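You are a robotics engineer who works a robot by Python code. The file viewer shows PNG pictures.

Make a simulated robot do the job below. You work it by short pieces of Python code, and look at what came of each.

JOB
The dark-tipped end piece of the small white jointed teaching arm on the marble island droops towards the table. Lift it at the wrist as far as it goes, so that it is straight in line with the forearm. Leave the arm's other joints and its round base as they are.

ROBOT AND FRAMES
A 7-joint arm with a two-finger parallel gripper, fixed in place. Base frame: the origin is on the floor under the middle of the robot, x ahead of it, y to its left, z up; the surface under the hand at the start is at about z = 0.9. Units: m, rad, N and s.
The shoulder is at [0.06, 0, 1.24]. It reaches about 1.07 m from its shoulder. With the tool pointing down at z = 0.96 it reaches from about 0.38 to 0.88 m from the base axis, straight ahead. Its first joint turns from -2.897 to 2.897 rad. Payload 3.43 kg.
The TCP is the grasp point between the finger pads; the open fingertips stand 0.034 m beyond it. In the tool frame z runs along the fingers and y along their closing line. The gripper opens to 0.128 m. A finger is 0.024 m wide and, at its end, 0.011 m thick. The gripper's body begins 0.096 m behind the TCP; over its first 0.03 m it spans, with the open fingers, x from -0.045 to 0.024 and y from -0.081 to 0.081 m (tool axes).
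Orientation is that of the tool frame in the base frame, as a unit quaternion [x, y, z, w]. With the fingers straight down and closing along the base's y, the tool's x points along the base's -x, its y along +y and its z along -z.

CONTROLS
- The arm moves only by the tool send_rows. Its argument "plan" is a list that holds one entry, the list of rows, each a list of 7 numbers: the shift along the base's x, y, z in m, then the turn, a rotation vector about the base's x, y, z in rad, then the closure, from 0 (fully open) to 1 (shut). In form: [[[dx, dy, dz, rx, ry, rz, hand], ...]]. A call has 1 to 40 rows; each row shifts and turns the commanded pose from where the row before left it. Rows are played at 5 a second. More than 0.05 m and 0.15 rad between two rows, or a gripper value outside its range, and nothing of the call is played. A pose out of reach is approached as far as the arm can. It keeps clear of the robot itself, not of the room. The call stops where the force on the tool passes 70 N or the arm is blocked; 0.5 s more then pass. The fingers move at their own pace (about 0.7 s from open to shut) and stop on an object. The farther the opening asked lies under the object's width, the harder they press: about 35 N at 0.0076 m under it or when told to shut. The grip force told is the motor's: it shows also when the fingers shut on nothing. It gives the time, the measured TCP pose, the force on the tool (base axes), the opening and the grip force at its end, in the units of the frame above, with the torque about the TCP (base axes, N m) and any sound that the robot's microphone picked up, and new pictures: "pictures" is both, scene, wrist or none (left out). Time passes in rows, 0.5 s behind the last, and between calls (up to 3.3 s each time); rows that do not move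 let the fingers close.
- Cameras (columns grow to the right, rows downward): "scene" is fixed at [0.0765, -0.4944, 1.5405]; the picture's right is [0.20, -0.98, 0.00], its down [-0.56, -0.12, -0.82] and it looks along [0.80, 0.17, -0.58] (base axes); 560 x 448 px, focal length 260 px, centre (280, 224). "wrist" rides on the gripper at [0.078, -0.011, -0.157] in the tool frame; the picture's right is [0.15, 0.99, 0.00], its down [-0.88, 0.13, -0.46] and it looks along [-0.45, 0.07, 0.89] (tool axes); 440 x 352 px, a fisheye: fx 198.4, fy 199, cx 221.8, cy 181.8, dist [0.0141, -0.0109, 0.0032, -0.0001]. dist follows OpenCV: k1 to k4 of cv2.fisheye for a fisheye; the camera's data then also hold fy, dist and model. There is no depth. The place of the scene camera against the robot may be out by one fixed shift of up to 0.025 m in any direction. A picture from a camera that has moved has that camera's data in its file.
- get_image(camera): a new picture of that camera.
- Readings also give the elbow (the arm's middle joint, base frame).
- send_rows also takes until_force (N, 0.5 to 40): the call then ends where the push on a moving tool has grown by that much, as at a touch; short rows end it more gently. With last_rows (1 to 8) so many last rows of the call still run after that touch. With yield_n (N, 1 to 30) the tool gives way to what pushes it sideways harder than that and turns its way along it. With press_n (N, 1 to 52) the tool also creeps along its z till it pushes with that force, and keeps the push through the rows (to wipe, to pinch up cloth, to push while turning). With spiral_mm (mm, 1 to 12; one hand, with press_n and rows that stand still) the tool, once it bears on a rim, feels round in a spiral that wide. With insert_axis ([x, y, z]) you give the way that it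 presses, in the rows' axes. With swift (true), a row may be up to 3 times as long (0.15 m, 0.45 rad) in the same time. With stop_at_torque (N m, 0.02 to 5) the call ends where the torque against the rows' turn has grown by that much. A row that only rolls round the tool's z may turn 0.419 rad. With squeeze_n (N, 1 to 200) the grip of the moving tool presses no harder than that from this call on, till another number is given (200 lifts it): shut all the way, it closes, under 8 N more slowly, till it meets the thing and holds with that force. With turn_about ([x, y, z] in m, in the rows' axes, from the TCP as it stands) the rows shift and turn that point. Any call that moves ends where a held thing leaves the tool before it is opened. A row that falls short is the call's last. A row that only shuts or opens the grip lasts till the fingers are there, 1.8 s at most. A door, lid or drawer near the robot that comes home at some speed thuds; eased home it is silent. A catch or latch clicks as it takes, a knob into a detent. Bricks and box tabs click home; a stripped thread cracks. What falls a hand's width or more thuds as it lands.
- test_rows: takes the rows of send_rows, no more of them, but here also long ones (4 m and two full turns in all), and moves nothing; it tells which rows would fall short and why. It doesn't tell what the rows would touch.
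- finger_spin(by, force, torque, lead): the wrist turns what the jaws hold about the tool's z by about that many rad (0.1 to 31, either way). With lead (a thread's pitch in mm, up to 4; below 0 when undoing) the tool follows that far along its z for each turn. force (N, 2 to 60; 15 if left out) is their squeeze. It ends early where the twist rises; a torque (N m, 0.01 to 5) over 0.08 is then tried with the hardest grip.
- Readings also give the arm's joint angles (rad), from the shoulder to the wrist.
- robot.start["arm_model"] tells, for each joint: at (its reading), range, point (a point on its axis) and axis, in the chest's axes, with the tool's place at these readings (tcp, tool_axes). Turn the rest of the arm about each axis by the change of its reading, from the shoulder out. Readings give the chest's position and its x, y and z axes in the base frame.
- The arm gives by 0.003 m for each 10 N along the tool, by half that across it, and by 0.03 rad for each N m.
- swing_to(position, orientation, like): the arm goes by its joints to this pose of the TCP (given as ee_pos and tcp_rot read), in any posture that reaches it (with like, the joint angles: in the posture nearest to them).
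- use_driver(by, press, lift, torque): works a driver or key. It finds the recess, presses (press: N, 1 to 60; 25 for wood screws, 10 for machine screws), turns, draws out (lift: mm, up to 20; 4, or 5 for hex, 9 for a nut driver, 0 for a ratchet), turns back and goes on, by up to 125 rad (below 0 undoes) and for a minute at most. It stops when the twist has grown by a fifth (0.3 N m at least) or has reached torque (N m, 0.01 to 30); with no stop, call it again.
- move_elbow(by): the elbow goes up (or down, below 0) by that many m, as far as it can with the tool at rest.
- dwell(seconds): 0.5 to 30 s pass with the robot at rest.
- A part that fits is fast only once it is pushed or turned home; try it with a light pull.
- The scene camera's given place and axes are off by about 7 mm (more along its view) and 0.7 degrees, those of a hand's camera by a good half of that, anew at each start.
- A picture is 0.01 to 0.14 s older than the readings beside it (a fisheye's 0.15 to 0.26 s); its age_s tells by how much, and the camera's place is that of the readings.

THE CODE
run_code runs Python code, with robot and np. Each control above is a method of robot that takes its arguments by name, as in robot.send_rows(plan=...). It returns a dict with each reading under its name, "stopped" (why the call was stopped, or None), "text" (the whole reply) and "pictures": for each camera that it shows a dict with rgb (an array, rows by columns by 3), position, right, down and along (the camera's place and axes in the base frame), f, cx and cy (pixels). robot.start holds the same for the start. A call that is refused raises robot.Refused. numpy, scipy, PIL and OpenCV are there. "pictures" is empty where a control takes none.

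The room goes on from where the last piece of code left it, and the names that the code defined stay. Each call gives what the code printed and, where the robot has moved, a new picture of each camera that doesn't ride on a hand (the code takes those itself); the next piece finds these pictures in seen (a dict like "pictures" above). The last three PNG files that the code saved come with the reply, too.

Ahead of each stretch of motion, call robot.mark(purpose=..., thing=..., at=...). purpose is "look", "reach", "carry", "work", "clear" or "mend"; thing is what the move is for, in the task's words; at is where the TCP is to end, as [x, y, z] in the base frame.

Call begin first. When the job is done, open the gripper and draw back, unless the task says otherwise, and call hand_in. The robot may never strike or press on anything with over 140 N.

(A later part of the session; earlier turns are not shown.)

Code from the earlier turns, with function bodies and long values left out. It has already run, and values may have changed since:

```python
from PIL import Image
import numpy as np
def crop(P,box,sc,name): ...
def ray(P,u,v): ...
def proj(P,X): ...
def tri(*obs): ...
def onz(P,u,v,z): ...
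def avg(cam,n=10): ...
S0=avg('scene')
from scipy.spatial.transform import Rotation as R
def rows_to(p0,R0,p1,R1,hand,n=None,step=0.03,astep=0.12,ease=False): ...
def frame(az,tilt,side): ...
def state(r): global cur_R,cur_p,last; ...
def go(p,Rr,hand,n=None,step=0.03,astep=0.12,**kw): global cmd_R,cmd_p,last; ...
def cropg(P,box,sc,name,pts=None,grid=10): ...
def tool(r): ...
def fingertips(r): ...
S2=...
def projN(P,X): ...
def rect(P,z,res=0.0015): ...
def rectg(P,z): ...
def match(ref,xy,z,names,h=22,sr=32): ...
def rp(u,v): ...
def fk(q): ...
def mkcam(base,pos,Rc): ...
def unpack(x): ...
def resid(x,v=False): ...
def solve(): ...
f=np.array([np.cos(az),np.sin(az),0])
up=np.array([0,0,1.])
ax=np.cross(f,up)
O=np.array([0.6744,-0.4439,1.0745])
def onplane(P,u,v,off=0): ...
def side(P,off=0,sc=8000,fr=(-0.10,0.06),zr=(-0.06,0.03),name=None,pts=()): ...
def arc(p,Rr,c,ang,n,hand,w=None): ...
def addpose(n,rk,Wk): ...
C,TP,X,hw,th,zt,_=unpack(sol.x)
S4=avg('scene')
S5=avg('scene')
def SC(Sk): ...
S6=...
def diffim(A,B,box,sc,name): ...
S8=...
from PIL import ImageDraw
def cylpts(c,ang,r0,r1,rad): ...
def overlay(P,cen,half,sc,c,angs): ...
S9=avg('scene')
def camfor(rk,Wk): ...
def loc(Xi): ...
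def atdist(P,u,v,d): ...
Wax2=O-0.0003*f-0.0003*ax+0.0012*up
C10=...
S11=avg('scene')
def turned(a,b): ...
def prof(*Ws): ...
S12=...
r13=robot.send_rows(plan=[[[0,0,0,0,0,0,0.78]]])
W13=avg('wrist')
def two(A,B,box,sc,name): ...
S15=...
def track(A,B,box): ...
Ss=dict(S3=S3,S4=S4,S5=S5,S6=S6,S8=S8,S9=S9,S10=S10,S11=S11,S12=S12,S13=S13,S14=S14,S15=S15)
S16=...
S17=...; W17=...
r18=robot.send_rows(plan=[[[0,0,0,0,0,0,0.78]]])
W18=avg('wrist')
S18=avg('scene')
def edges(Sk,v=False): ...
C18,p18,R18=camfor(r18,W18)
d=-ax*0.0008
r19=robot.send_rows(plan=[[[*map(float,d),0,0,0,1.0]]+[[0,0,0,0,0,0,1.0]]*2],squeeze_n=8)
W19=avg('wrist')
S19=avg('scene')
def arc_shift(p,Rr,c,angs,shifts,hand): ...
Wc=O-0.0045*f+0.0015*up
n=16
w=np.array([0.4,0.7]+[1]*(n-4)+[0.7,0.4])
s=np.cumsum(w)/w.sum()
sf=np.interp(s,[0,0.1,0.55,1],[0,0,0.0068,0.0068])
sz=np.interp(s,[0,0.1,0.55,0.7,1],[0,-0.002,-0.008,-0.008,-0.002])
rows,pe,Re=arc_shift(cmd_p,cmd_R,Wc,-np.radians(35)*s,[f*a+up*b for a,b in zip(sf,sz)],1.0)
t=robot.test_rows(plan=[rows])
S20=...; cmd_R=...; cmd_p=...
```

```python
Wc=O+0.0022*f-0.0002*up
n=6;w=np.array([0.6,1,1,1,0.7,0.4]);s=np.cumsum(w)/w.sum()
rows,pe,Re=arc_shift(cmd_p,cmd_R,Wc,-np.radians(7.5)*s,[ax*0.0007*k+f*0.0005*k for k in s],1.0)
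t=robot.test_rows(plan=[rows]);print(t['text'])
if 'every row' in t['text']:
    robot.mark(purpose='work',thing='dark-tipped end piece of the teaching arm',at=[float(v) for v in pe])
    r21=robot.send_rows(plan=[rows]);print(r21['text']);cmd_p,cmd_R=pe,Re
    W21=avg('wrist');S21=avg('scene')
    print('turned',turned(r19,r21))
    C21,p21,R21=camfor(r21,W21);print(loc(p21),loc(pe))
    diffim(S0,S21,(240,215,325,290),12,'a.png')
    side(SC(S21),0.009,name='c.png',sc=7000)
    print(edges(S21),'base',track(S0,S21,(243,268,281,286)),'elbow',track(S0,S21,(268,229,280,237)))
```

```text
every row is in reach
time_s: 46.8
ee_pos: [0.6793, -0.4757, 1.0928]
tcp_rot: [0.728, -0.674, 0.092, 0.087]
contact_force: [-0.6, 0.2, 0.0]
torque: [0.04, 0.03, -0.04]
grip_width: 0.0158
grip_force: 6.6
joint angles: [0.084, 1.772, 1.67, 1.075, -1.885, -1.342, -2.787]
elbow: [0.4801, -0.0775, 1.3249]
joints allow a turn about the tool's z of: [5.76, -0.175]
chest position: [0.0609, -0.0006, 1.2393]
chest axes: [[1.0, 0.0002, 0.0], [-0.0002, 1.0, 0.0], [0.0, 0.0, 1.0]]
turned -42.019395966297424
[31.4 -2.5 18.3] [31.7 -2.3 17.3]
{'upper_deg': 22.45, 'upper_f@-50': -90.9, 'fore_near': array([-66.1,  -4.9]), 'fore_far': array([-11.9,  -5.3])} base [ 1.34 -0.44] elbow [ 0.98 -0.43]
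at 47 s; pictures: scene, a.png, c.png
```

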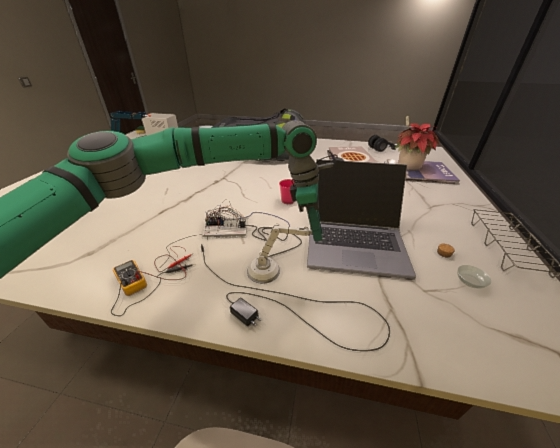

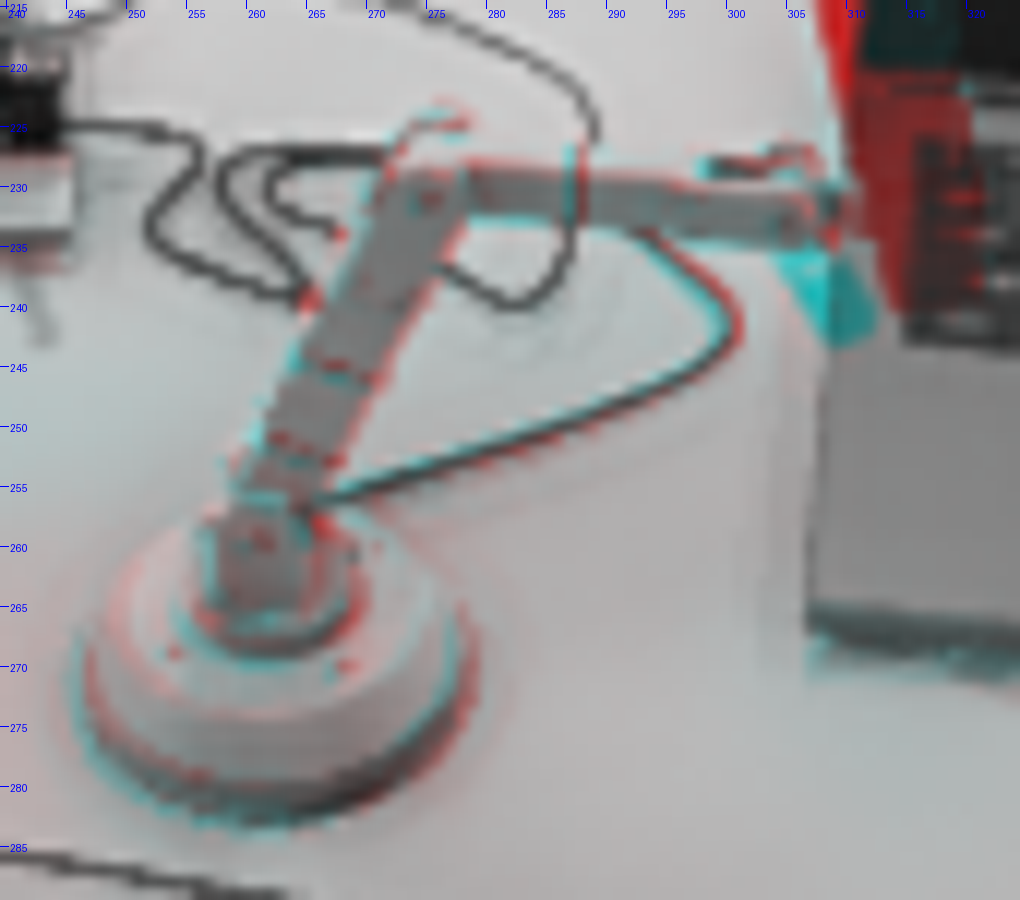

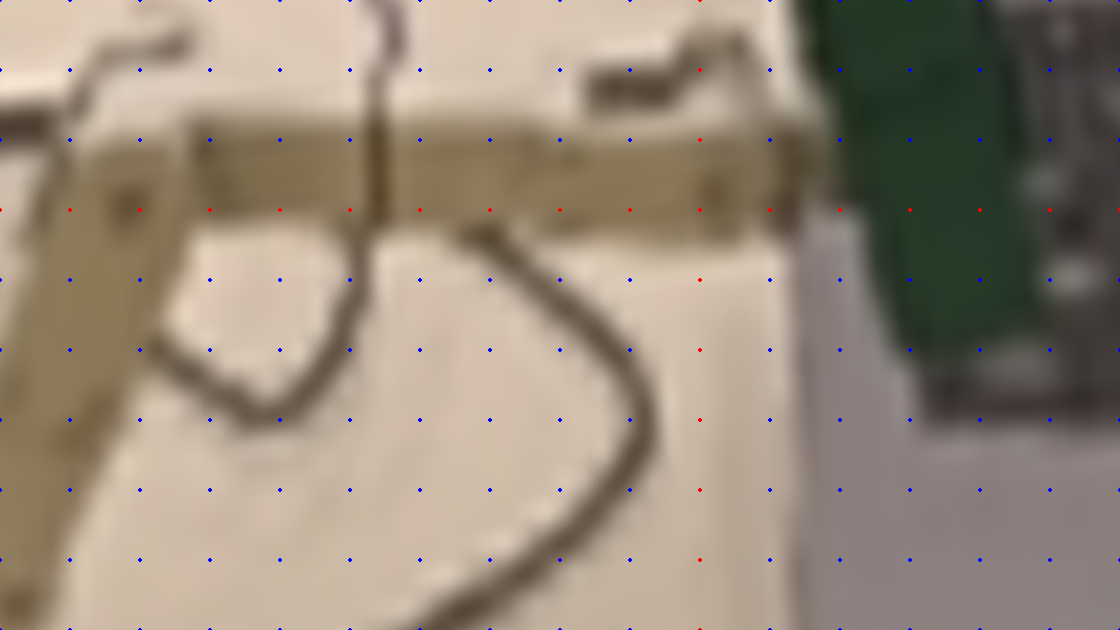

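```python
back=-cmd_R.apply([0,0,1.])
steps=[np.zeros(3),back*0.012,back*0.025,back*0.03,back*0.03+[-0.005,0.003,0],back*0.025+[-0.008,0.005,0],back*0.012+[-0.005,0.003,0]]
rows=[[*map(float,s_),0,0,0,h] for s_,h in zip(steps,[0.7,0.4,0.1,0,0,0,0])]
pe=cmd_p+np.sum(steps,0)
t=robot.test_rows(plan=[rows]);print(t['text'],pe)
if 'every row' in t['text']:
    robot.mark(purpose='clear',thing='dark-tipped end piece of the teaching arm',at=[float(v) for v in pe])
    r22=robot.send_rows(plan=[rows],squeeze_n=200);print(r22['text']);cmd_p=pe
    W22=avg('wrist');S22=avg('scene',16)
    C22,p22,R22=camfor(r22,W22)
    two(S0,S22,(240,215,325,290),7,'a.png')
    side(SC(S22),0.0,name='b.png',sc=7000)
    cropg(W22,(170,90,280,220),8,'c.png')
    print(edges(S22),'base',track(S0,S22,(243,268,281,286)),'elbow',track(S0,S22,(268,229,280,237)))
    g=S22['rgb'].astype(float)
    for u in (309,310,311,312,313,314,315): print(u,g[226:239,u].mean(1).round(0))
```

```text
every row is in reach [ 0.65881459 -0.43140484  1.22169002]
time_s: 48.9
ee_pos: [0.6592, -0.4335, 1.2221]
tcp_rot: [0.727, -0.676, 0.091, 0.086]
contact_force: [0.5, 0.7, -0.4]
torque: [0.0, 0.02, 0.01]
grip_width: 0.1277
grip_force: 0.1
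joint angles: [-0.005, 1.934, 1.569, 1.131, -1.988, -1.487, -2.803]
elbow: [0.468, -0.039, 1.395]
joints allow a turn about the tool's z of: [5.76, -0.175]
chest position: [0.0603, -0.0007, 1.2393]
chest axes: [[1.0, -0.0019, 0.0], [0.0019, 1.0, 0.0001], [0.0, -0.0001, 1.0]]
{'upper_deg': 22.5, 'upper_f@-50': -90.7, 'fore_near': array([-66.1,  -5.1]), 'fore_far': array([-11.9,  -5.5])} base [ 1.24 -0.34] elbow [ 1.09 -0.48]
309 [171. 173. 160. 189. 201. 111.  83.  85.  74.  88. 130. 128. 130.]
310 [124. 125. 121. 180. 205. 129.  89.  93. 105. 127. 128. 124. 124.]
311 [111. 117. 134. 207. 199. 156. 124. 108.  97. 132. 128. 127. 127.]
312 [113. 121. 123. 118. 100.  79.  60.  48.  61. 131. 128. 125. 125.]
313 [114. 123. 125.  93.  74.  57.  39.  30.  51. 124. 128. 127. 127.]
314 [118. 125. 127.  96.  80.  64.  45.  34.  58. 134. 131. 127. 128.]
315 [120. 123. 117.  95.  81.  64.  46.  37.  44.  99. 101.  89.  88.]
at 49 s; pictures: scene, a.png, b.png, c.png
```

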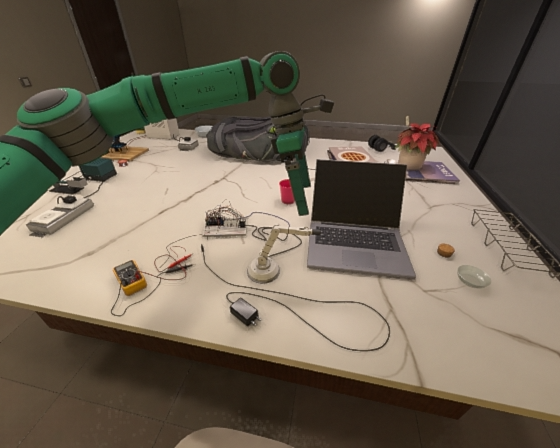

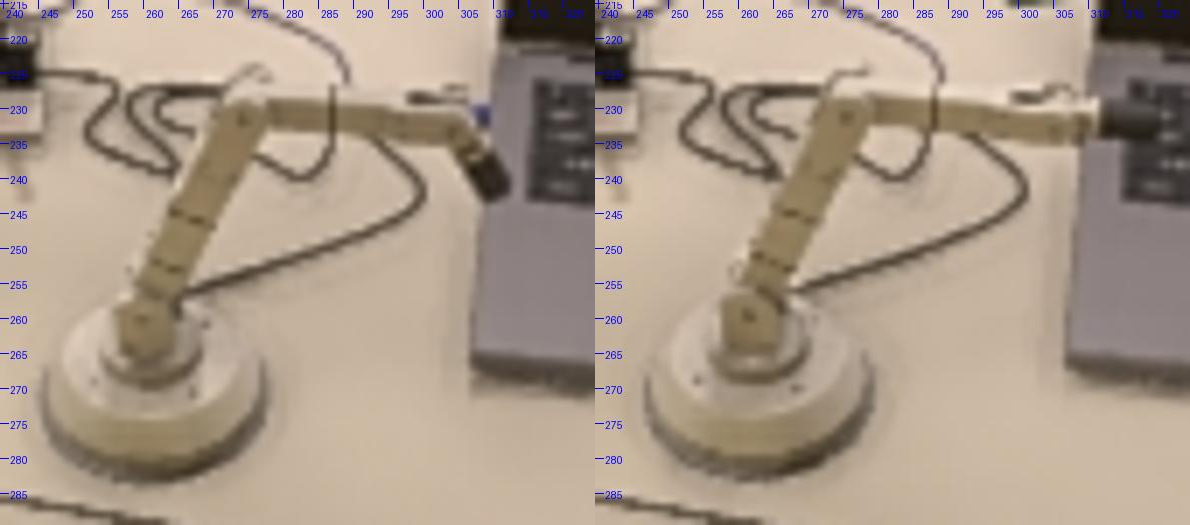

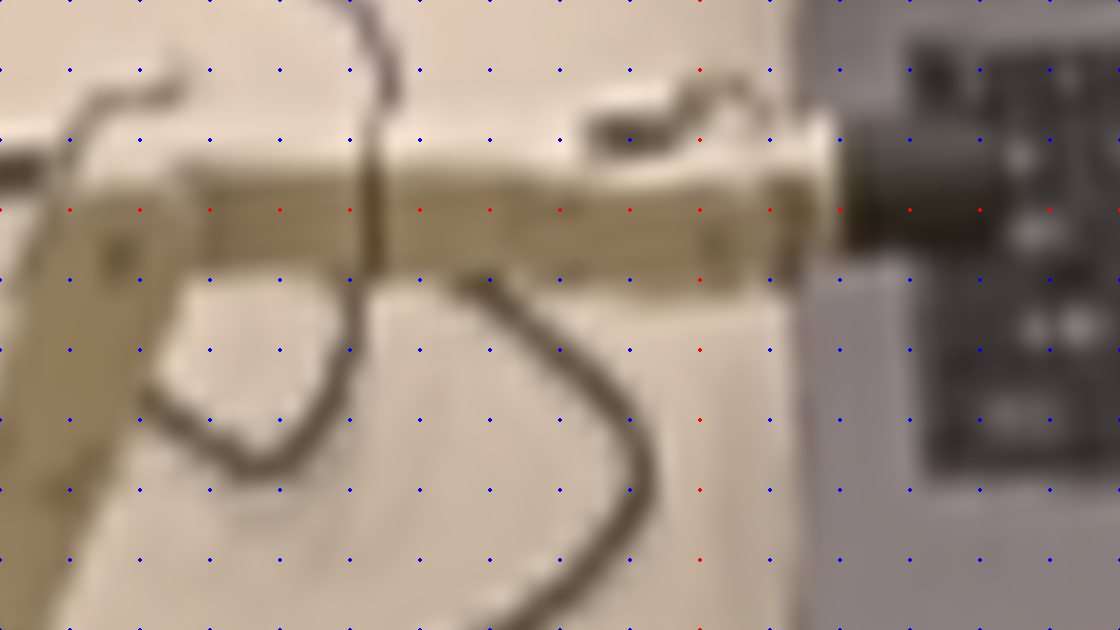

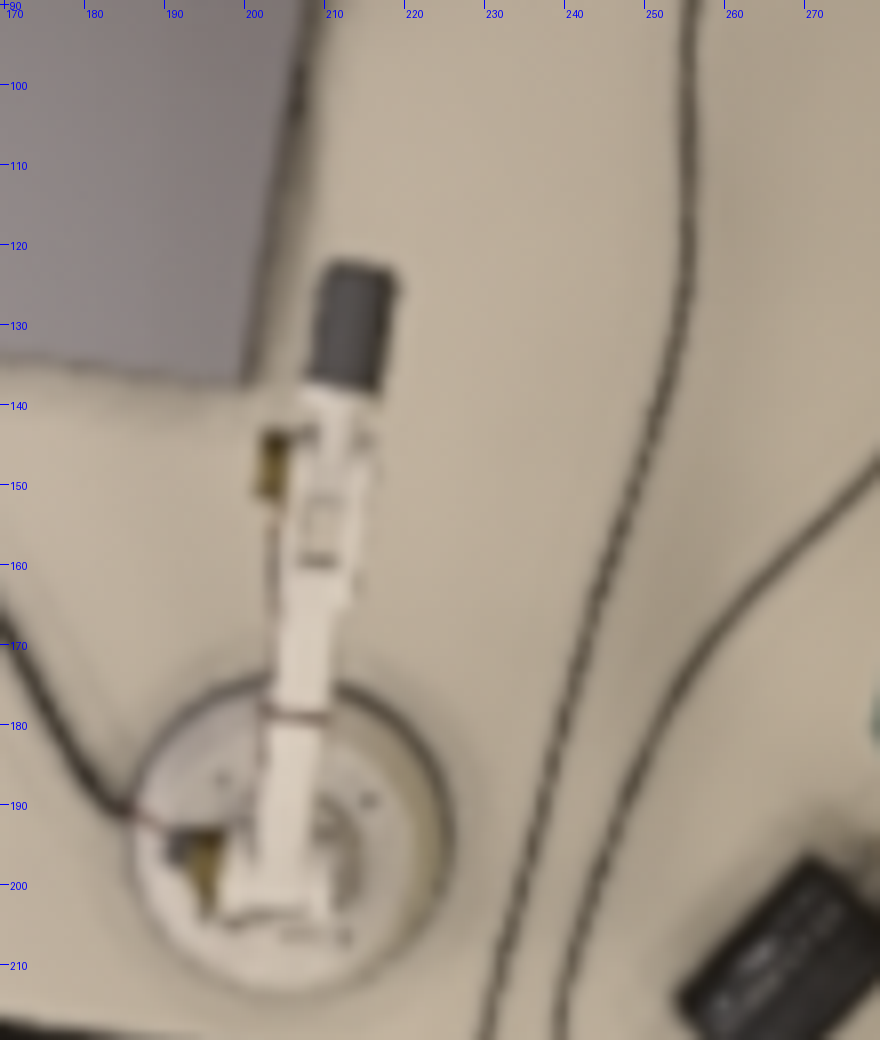

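```python
S23=avg('scene',8)
diffim(S0,S23,(0,100,560,400),2,'a.png')
e=edges(S23);print(e)
# centre line of the dark tip against the fork's axis (lower silhouettes, centre plane)
tipc=onplane(C['S'],313.5,(228.9+234.3)/2,-0.002);pin=onplane(C['S'],305.0,232.9,0.0061);epin=onplane(C['S'],275.2,231.0,0.010)
print(tipc,pin,epin,'piece',np.degrees(np.arctan2(*(tipc-pin)[::-1])).round(1),'forearm',np.degrees(np.arctan2(*(pin-epin)[::-1])).round(1))
```

```text
{'upper_deg': 22.42, 'upper_f@-50': -90.7, 'fore_near': array([-66.1,  -5.1]), 'fore_far': array([-11.9,  -5.5])}
[25.1  1.7] [1.6 0.9] [-82.1   2. ] piece 1.9 forearm -0.8
at 49 s; pictures: a.png
```

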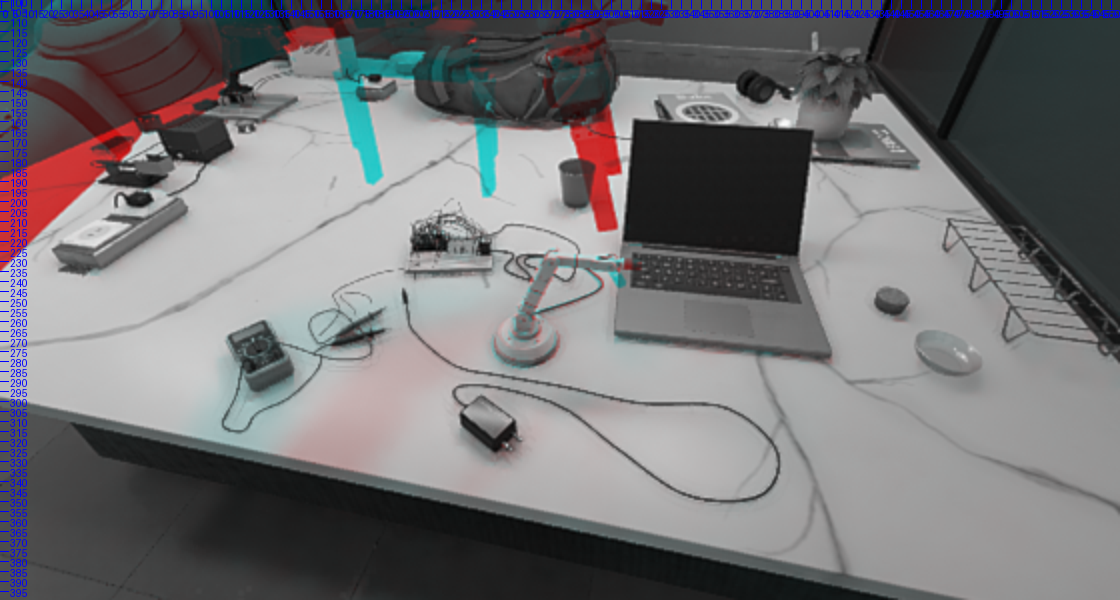

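```python
L_=[('S0 -61',S0),('S2 -61',S2),('S4 -61',S4),('S5 -15',S5),('S6 +4',S6),('S8 +7',S8),('S9 +7',S9),('S11 +7',S11),('S12 +19',S12),('S15 +22',S15),('S16 +29',S16),('S17 +43',S17),('S18 +43',S18),('S20 +9',S20),('S21 +1',S21),('S23',S23)]
ims=[]
for n,Sk in L_:
    im=Image.fromarray((255*(Sk['rgb']/255.)**0.6).astype(np.uint8)).crop((100,95,160,160)).resize((300,325),Image.BICUBIC);ImageDraw.Draw(im).text((3,3),n,fill=(255,255,0));ims.append(np.array(im))
Image.fromarray(np.vstack([np.hstack(ims[i:i+4]) for i in range(0,16,4)])).save('a.png')
```

```text
at 49 s; pictures: a.png
```

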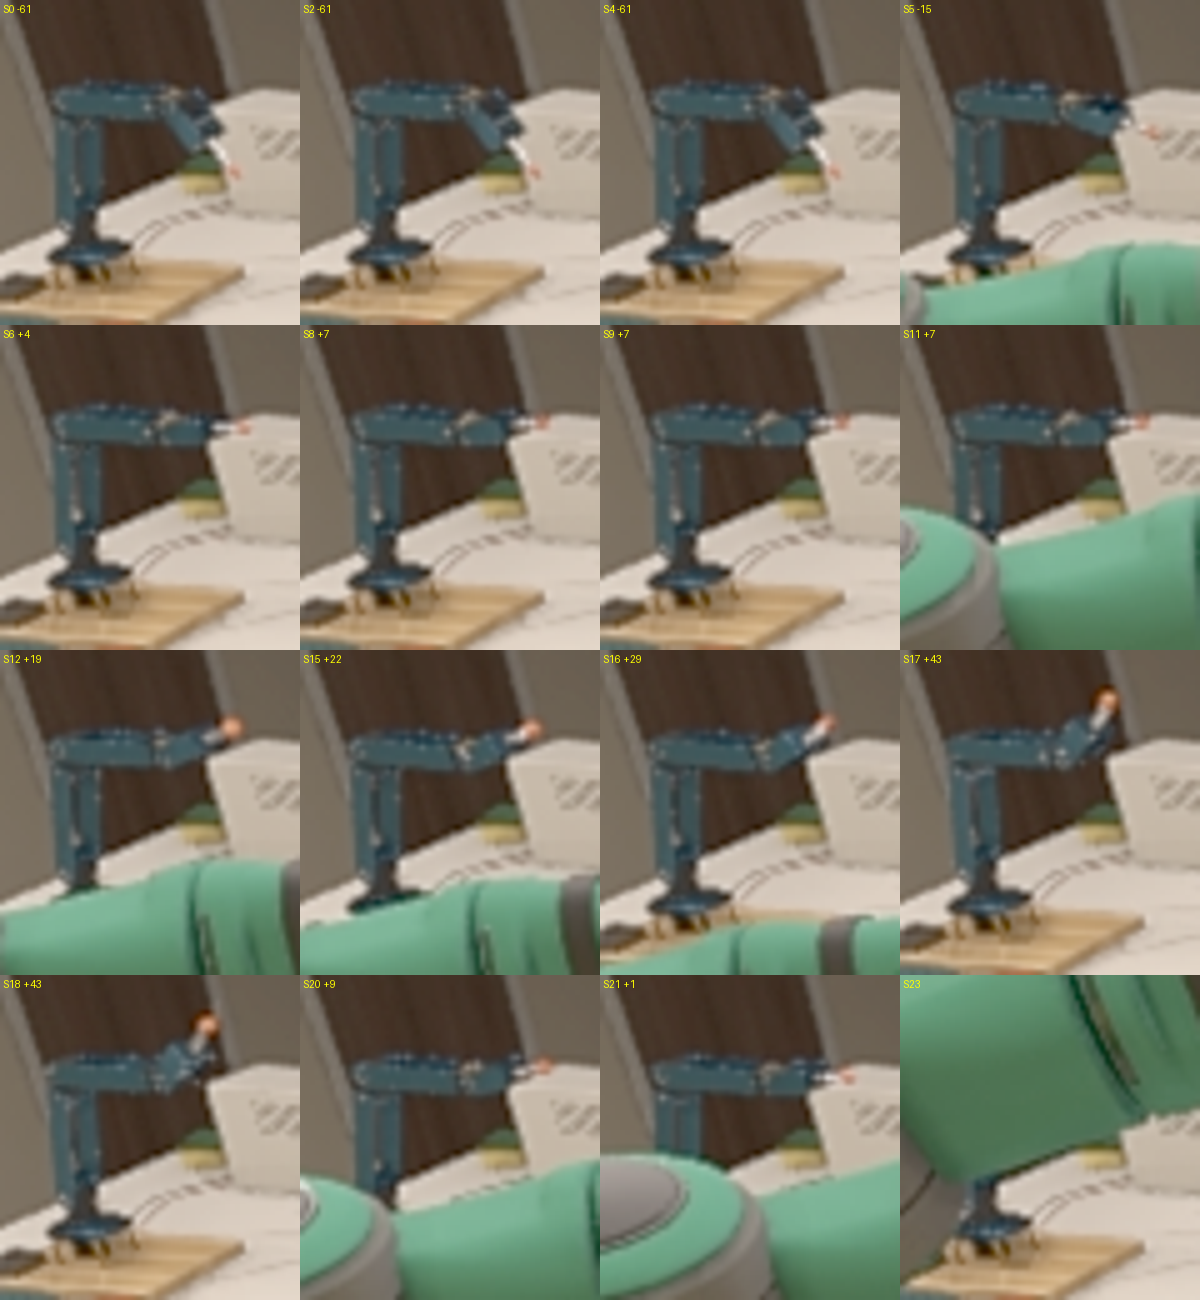

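Request:
hand_in()

```text
Handed in.
```

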